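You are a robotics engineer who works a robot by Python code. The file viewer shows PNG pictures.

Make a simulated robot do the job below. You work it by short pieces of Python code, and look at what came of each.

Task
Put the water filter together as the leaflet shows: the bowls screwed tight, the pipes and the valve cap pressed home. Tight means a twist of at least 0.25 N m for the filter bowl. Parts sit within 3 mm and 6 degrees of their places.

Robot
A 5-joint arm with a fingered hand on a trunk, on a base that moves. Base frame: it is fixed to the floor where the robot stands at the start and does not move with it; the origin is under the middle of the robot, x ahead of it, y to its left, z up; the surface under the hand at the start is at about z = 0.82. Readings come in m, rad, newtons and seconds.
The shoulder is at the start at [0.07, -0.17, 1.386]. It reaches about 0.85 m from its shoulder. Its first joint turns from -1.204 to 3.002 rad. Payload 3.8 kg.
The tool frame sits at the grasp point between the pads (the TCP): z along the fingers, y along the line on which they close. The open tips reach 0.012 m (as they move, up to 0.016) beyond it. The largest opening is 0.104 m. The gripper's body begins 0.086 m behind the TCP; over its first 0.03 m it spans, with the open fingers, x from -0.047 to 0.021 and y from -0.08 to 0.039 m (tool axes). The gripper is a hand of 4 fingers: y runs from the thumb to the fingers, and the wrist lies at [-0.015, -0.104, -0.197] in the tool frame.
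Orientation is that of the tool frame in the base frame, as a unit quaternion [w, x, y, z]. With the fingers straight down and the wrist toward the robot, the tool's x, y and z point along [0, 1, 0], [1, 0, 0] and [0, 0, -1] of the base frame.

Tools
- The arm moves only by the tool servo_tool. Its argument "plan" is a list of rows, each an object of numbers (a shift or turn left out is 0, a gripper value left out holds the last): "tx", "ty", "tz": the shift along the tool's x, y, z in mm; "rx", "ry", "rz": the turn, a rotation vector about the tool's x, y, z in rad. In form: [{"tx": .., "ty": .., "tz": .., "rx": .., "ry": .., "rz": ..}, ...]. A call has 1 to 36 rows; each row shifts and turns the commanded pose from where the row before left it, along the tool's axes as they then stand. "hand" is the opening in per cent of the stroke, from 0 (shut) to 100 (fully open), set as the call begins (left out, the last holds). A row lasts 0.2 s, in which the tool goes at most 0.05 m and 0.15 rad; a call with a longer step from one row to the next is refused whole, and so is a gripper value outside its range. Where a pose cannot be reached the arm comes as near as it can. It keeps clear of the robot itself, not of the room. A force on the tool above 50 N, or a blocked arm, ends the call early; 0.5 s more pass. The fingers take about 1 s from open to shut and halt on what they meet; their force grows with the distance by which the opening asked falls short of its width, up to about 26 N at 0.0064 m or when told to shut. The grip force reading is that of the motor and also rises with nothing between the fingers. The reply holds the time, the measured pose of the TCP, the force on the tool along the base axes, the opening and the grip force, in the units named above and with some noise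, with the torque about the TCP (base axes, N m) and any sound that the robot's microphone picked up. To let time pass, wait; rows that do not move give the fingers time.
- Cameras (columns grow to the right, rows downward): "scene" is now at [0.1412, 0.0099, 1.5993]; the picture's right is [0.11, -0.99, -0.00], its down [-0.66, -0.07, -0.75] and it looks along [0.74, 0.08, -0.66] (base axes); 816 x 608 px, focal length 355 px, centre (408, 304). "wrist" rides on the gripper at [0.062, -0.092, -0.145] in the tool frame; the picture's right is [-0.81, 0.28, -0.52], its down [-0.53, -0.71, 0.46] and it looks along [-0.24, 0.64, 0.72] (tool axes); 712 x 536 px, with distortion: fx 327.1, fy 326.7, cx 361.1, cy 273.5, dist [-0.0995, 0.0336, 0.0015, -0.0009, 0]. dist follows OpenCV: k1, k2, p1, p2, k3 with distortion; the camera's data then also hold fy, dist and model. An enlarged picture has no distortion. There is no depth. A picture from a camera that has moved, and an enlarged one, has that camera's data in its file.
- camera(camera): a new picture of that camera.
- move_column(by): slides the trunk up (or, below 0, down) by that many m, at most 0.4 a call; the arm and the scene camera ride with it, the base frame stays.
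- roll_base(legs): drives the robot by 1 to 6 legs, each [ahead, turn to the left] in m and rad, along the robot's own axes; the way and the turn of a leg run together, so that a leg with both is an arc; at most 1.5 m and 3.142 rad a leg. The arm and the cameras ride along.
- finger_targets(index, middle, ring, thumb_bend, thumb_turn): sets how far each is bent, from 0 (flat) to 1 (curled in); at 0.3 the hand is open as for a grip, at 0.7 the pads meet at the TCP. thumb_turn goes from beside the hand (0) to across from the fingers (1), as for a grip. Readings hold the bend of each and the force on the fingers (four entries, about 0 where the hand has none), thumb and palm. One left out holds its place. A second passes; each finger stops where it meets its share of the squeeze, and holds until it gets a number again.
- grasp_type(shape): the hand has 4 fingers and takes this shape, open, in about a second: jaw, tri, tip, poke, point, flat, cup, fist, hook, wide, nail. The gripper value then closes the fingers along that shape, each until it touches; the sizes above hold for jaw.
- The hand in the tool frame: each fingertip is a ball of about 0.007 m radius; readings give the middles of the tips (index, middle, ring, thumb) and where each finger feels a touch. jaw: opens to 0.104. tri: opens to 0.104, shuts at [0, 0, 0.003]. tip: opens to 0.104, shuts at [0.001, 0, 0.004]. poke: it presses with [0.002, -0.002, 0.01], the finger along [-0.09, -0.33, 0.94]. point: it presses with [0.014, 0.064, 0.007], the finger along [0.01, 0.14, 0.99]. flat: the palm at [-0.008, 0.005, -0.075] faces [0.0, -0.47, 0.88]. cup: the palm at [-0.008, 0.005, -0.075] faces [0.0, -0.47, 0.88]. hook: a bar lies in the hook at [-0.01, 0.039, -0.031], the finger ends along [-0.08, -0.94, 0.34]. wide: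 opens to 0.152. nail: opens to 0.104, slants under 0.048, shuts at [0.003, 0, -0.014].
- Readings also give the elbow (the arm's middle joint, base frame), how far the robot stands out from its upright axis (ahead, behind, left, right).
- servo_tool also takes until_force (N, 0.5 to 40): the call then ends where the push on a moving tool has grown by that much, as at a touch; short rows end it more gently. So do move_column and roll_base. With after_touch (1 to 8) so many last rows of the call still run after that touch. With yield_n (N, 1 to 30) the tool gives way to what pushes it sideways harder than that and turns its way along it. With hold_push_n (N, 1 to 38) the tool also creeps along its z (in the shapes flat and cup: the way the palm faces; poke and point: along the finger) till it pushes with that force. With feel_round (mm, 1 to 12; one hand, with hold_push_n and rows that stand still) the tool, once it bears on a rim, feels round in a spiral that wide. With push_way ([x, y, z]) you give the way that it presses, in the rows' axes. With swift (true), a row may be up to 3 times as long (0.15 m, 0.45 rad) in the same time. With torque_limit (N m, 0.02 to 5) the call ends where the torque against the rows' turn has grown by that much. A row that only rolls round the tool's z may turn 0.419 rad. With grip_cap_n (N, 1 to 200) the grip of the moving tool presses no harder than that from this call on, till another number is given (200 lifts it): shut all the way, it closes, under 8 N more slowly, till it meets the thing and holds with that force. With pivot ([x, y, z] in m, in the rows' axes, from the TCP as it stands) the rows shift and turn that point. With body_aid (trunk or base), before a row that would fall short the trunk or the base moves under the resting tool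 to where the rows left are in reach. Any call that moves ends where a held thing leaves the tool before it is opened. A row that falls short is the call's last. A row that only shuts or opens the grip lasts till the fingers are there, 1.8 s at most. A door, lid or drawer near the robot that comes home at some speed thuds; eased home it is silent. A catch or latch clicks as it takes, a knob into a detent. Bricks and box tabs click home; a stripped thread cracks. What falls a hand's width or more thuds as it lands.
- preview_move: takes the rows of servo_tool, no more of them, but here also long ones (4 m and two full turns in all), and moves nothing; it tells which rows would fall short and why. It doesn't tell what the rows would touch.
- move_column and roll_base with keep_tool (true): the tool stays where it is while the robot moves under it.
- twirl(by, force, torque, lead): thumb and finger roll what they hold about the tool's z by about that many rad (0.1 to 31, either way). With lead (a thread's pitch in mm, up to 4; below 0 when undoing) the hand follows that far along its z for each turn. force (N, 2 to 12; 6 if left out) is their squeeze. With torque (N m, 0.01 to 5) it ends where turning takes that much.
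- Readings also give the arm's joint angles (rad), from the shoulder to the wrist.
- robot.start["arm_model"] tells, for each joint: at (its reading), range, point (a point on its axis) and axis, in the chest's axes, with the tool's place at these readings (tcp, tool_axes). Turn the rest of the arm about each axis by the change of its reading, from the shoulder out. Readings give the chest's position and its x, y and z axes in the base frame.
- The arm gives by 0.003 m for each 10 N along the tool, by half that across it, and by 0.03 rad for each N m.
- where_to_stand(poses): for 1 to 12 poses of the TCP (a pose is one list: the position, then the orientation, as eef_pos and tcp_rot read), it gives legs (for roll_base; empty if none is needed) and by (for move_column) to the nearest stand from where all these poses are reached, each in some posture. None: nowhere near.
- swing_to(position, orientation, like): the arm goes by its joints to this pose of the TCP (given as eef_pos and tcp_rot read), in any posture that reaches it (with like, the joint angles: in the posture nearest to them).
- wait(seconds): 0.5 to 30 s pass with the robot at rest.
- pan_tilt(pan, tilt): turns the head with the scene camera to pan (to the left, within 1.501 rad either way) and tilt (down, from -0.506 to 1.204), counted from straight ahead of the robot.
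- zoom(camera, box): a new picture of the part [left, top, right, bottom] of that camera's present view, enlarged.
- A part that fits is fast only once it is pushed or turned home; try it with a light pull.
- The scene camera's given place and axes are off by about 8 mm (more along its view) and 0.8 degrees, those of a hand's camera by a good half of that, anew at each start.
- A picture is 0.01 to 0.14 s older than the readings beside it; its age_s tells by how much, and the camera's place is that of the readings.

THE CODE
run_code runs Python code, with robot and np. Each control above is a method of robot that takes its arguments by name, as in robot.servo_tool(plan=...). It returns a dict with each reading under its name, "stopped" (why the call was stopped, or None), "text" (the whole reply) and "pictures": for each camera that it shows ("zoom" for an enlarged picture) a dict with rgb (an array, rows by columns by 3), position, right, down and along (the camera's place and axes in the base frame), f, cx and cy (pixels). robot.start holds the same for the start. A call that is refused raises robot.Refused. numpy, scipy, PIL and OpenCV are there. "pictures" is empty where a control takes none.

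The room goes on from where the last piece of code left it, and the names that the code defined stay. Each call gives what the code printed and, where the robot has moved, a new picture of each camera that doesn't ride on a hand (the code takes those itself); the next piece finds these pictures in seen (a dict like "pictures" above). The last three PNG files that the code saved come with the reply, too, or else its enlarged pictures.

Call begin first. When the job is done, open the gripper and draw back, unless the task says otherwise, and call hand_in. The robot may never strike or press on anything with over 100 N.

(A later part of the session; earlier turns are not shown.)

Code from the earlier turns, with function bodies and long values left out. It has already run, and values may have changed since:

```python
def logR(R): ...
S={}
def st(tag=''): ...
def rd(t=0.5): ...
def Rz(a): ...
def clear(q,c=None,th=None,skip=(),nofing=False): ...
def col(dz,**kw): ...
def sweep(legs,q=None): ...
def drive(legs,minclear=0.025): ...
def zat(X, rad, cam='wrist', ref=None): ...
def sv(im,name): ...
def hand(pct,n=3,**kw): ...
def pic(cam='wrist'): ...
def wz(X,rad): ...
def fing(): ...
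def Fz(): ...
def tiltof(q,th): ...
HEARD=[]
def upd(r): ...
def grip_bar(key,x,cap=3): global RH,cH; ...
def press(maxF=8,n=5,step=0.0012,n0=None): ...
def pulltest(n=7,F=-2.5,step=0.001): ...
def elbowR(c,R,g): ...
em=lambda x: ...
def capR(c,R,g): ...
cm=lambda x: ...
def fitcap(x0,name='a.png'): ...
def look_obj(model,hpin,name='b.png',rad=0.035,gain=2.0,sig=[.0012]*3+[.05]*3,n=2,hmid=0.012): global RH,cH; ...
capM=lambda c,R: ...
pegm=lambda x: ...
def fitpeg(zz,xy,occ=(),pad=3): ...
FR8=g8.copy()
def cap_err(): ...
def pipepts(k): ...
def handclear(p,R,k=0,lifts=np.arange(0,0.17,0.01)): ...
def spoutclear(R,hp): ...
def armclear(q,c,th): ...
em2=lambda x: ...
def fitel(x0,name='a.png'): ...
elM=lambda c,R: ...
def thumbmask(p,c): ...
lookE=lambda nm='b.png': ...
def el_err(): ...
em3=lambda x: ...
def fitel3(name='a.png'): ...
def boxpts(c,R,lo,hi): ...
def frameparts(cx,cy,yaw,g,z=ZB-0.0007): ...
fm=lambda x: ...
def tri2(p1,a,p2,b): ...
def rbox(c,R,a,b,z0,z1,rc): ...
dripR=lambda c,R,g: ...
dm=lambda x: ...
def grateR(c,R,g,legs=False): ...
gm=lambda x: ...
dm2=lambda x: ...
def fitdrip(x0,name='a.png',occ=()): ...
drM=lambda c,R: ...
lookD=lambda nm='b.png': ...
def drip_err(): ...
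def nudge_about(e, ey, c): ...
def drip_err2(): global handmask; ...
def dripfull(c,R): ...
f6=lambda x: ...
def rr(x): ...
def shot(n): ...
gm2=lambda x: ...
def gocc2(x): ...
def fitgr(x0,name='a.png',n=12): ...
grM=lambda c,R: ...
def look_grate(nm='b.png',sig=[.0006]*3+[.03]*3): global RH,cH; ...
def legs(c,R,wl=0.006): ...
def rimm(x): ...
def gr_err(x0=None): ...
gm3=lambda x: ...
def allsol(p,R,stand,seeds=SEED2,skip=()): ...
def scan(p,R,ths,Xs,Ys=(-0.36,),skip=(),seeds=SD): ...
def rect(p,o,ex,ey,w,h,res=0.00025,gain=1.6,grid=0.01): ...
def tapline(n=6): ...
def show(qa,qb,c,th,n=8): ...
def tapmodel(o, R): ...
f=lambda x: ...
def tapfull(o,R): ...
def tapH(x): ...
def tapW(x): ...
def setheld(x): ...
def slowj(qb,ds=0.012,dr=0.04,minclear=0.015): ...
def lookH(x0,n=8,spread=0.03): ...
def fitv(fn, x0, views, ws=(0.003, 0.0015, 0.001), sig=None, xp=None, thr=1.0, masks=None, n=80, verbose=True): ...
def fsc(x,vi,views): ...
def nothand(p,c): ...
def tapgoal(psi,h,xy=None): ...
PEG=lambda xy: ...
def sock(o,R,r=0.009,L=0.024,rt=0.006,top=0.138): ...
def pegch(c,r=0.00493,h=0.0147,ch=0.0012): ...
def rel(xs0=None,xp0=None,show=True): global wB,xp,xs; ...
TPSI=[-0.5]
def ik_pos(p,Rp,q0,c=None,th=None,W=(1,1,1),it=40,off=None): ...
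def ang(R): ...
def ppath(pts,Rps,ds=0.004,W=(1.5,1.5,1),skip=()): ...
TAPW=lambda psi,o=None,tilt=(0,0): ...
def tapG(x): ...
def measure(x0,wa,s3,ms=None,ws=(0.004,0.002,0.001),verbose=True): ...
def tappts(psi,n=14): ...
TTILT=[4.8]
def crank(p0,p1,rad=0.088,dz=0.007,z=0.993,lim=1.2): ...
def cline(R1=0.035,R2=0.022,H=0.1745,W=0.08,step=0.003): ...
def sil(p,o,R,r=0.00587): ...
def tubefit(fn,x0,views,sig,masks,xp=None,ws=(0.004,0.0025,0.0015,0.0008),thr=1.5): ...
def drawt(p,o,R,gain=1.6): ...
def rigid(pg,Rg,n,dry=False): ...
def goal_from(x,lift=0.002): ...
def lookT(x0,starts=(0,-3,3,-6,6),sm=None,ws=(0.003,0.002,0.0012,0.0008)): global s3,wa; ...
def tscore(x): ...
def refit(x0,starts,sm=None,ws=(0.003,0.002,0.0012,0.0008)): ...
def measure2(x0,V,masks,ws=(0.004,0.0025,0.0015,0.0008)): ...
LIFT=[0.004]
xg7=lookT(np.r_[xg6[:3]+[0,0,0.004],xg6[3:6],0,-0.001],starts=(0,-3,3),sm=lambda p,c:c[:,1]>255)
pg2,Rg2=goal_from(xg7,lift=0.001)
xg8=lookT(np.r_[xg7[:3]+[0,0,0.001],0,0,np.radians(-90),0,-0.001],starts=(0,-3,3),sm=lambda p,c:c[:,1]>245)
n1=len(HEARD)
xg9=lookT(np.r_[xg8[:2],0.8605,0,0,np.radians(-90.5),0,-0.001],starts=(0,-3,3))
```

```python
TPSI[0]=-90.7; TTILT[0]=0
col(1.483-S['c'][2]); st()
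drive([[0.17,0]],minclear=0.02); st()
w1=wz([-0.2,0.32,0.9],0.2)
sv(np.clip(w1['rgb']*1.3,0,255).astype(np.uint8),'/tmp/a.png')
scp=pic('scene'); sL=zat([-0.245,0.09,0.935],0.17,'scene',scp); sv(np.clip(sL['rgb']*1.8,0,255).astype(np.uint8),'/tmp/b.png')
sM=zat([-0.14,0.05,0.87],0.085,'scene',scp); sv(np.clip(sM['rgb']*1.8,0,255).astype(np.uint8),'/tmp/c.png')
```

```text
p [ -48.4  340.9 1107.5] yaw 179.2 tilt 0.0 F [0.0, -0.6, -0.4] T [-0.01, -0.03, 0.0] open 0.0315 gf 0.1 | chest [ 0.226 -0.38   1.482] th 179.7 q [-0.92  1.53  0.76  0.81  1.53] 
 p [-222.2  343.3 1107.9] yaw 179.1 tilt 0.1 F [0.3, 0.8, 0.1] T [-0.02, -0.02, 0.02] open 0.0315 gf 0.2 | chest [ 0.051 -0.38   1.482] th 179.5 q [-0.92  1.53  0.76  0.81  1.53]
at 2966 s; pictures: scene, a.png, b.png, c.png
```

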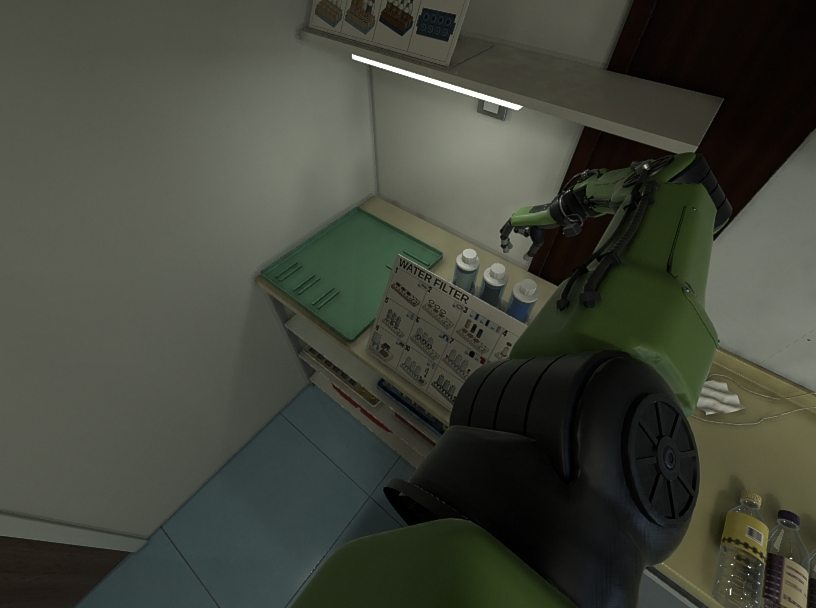

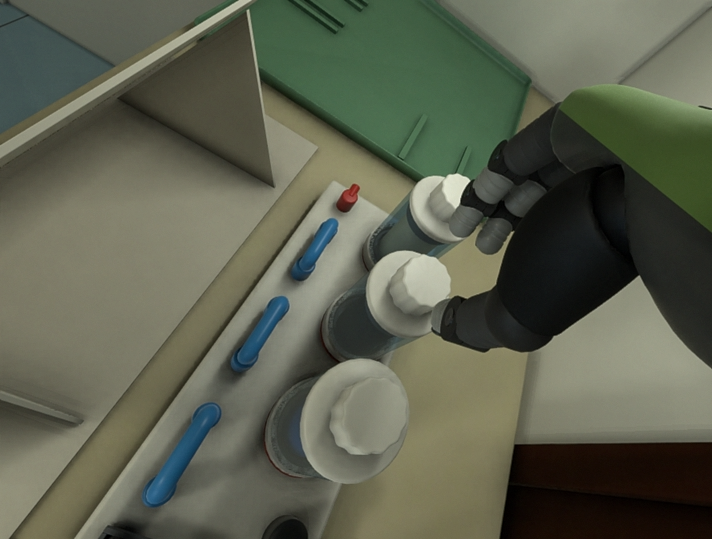

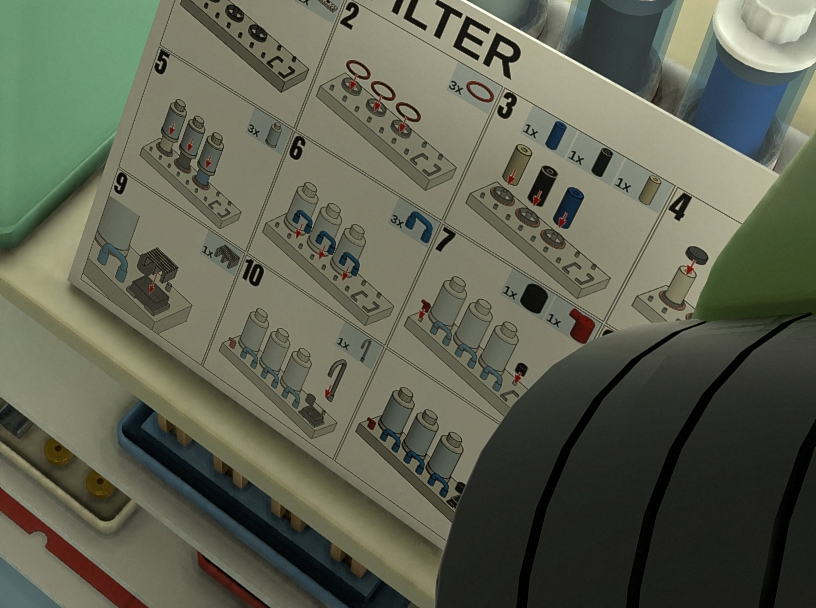

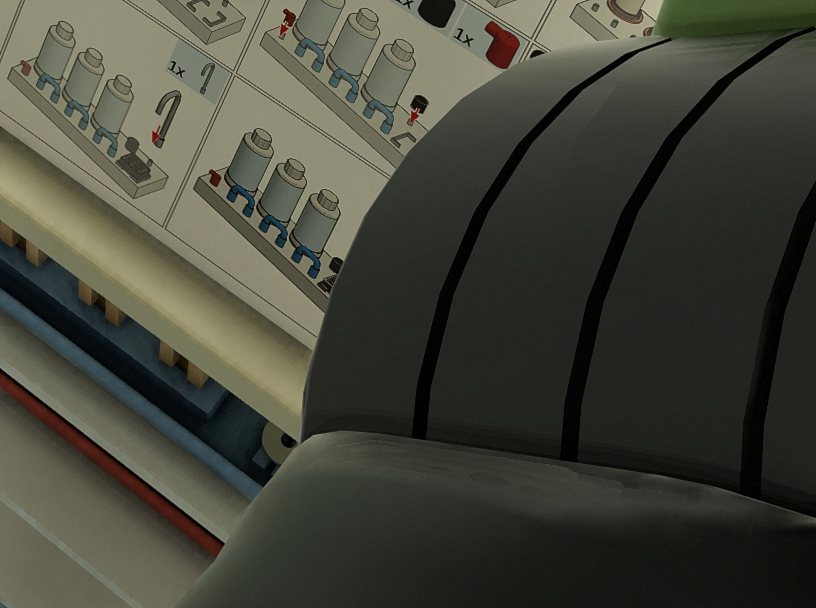

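```python
drive([[-0.20,0]],minclear=0.02); st()
scp=pic('scene'); sM=zat([-0.13,0.055,0.87],0.085,'scene',scp); sv(np.clip(sM['rgb']*1.8,0,255).astype(np.uint8),'/tmp/b.png')
def leafrect(p): 
    ey=np.array([0,0.154,0.265]); ey/=np.linalg.norm(ey); return rect(p,[-0.25,0.024,0.82],[1,0,0],ey,0.22,0.11,res=0.0002,gain=2.0,grid=0)
sv(leafrect(sM),'/tmp/b.png')
w1=wz([-0.07,0.33,0.9],0.11); sv(np.clip(w1['rgb']*1.3,0,255).astype(np.uint8),'/tmp/a.png')
s4=zat([-0.16,0.33,0.94],0.17,'scene',scp); sv(np.clip(s4['rgb']*1.5,0,255).astype(np.uint8),'/tmp/c.png'); print(HEARD[n1:])
```

```text
p [ -20.4  340.9 1108.4] yaw 179.0 tilt 0.0 F [0.3, 1.0, 0.5] T [0.0, 0.01, 0.02] open 0.0315 gf 0.1 | chest [ 0.25  -0.382  1.483] th 179.4 q [-0.92  1.53  0.76  0.81  1.53] 
[(2955.7, 'snap')]
at 2968 s; pictures: scene, b.png, a.png, c.png
```

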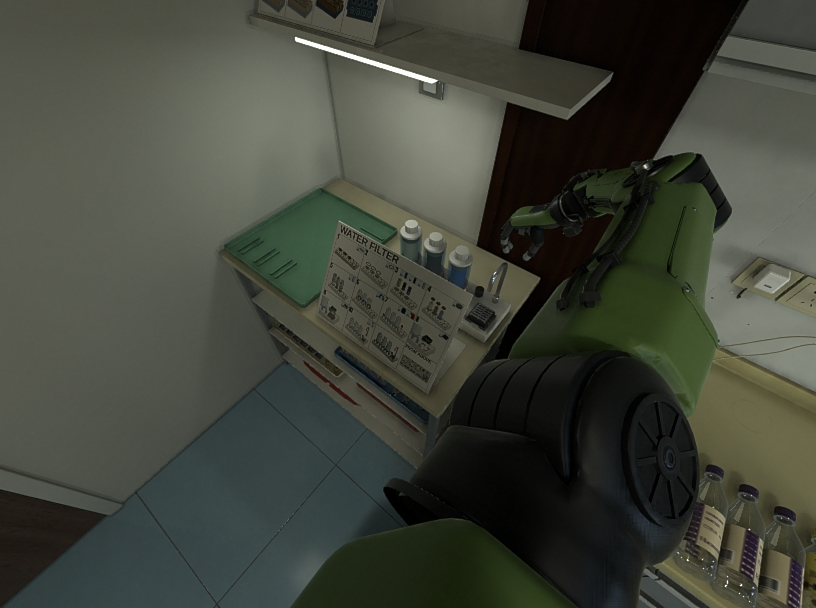

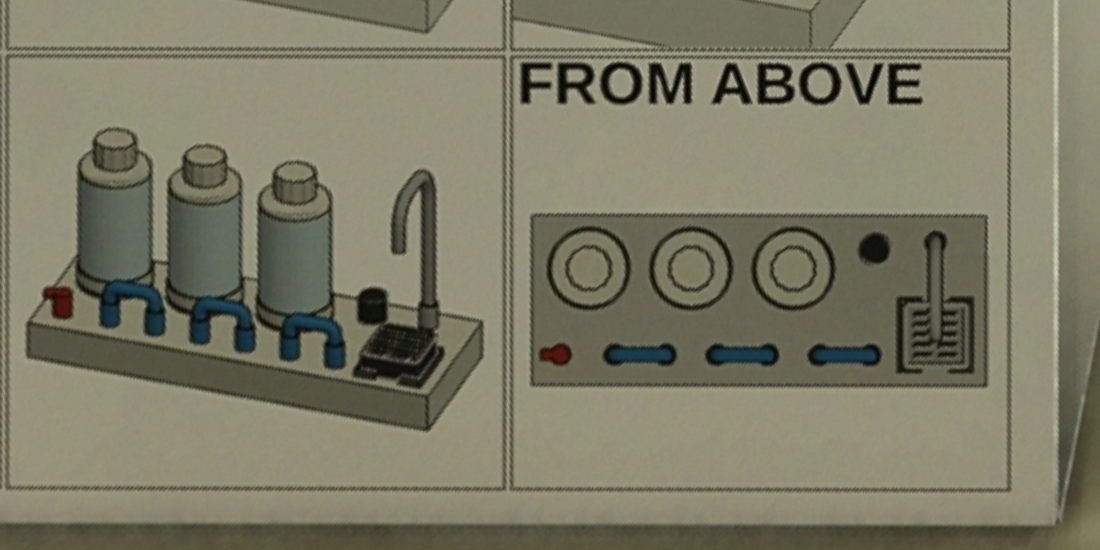

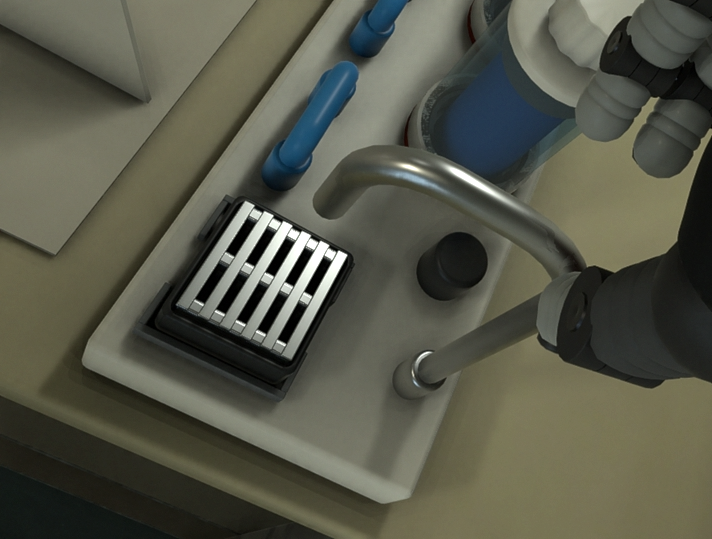

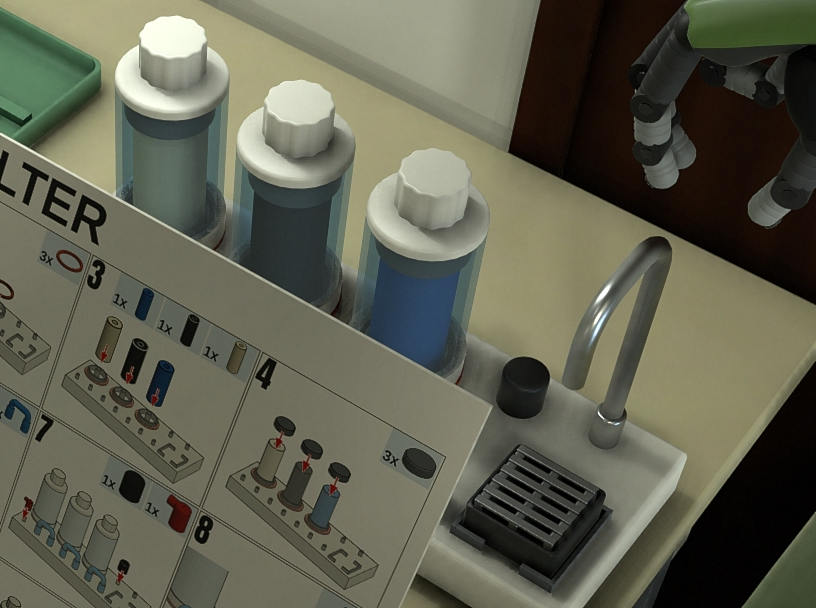

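```python
hand(100,5,grip_cap_n=200); print(clear(S['q']))
print(sweep([[0.6,0]]))
drive([[0.6,0]],minclear=0.02); rd(3); st(); print(HEARD[n1:])
upd(robot.pan_tilt(pan=-1.45,tilt=0.85))
scp=pic('scene'); s4=zat([-0.16,0.33,0.95],0.2,'scene',scp); sv(np.clip(s4['rgb']*1.5,0,255).astype(np.uint8),'/tmp/c.png')
```

```text
(0.0621, 'tap', 4)
((0.03, 'shelf', 30), np.float64(0.37527886330369603), array([-0.3484, -0.3753,  1.4822]), np.float64(179.44071575008994))
 p [-616.2  351.4 1108. ] yaw 178.5 tilt 0.2 F [0.19, -0.1, 0.05] T [0.02, -0.01, -0.01] open 0.0969 gf 0.1 | chest [-0.348 -0.374  1.482] th 179.0 q [-0.92  1.53  0.76  0.81  1.53] 
[(2955.7, 'snap')]
at 2984 s; pictures: scene, c.png
```

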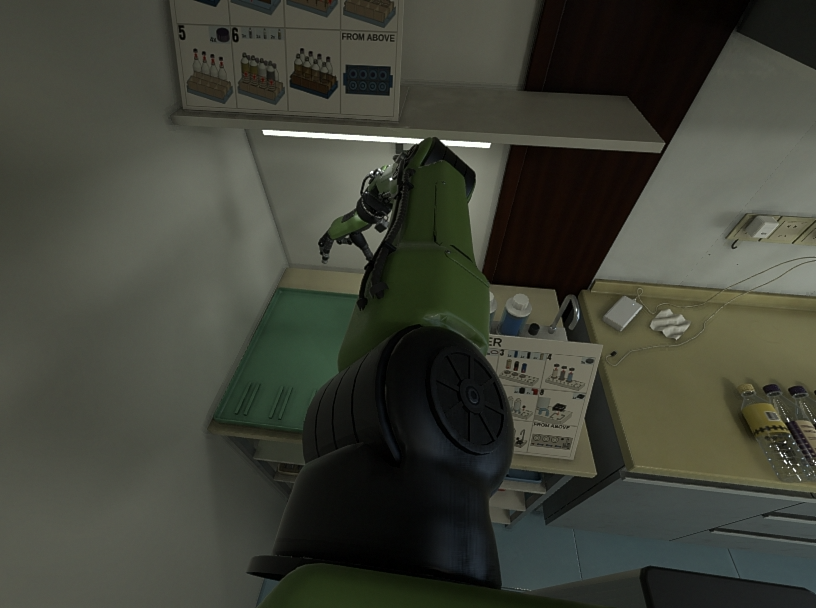

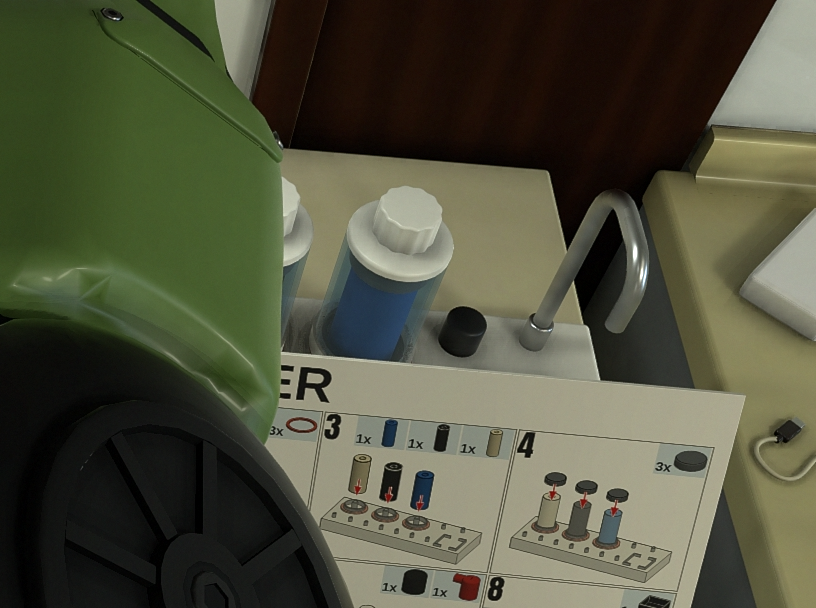

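```python
s5=zat([FR8[0],FR8[1]-0.04,0.96],0.11,'scene',scp)
x=tubefit(lambda x,vi:(tapG(x)[0]+s5['right']*x[6]+s5['down']*x[7],tapG(x)[1]),np.r_[xg9[:3],0,0,np.radians(-90.7),0,0],[s5],[1e-4,1e-4,1e-4,0.02,0.02,0.05,0.006,0.006],[None],ws=(0.005,0.003,0.0015,0.0008))
sv(drawt(s5,xg9[:3]+s5['right']*x[6]+s5['down']*x[7],Rz(np.radians(-90.7))),'/tmp/c.png')
```

```text
tube [-44.7 379.8 860.1] tilt x 0.6 y 0.0 psi -89.9 [-0.9 -0.7] n 117 med 0.24
at 2986 s; pictures: c.png
```

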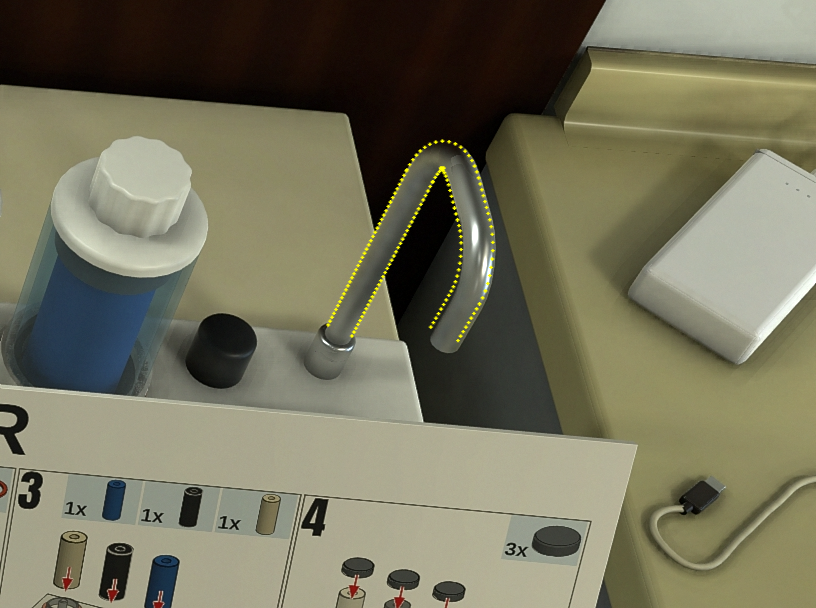

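Request:
hand_in()

```text
Handed in.
```

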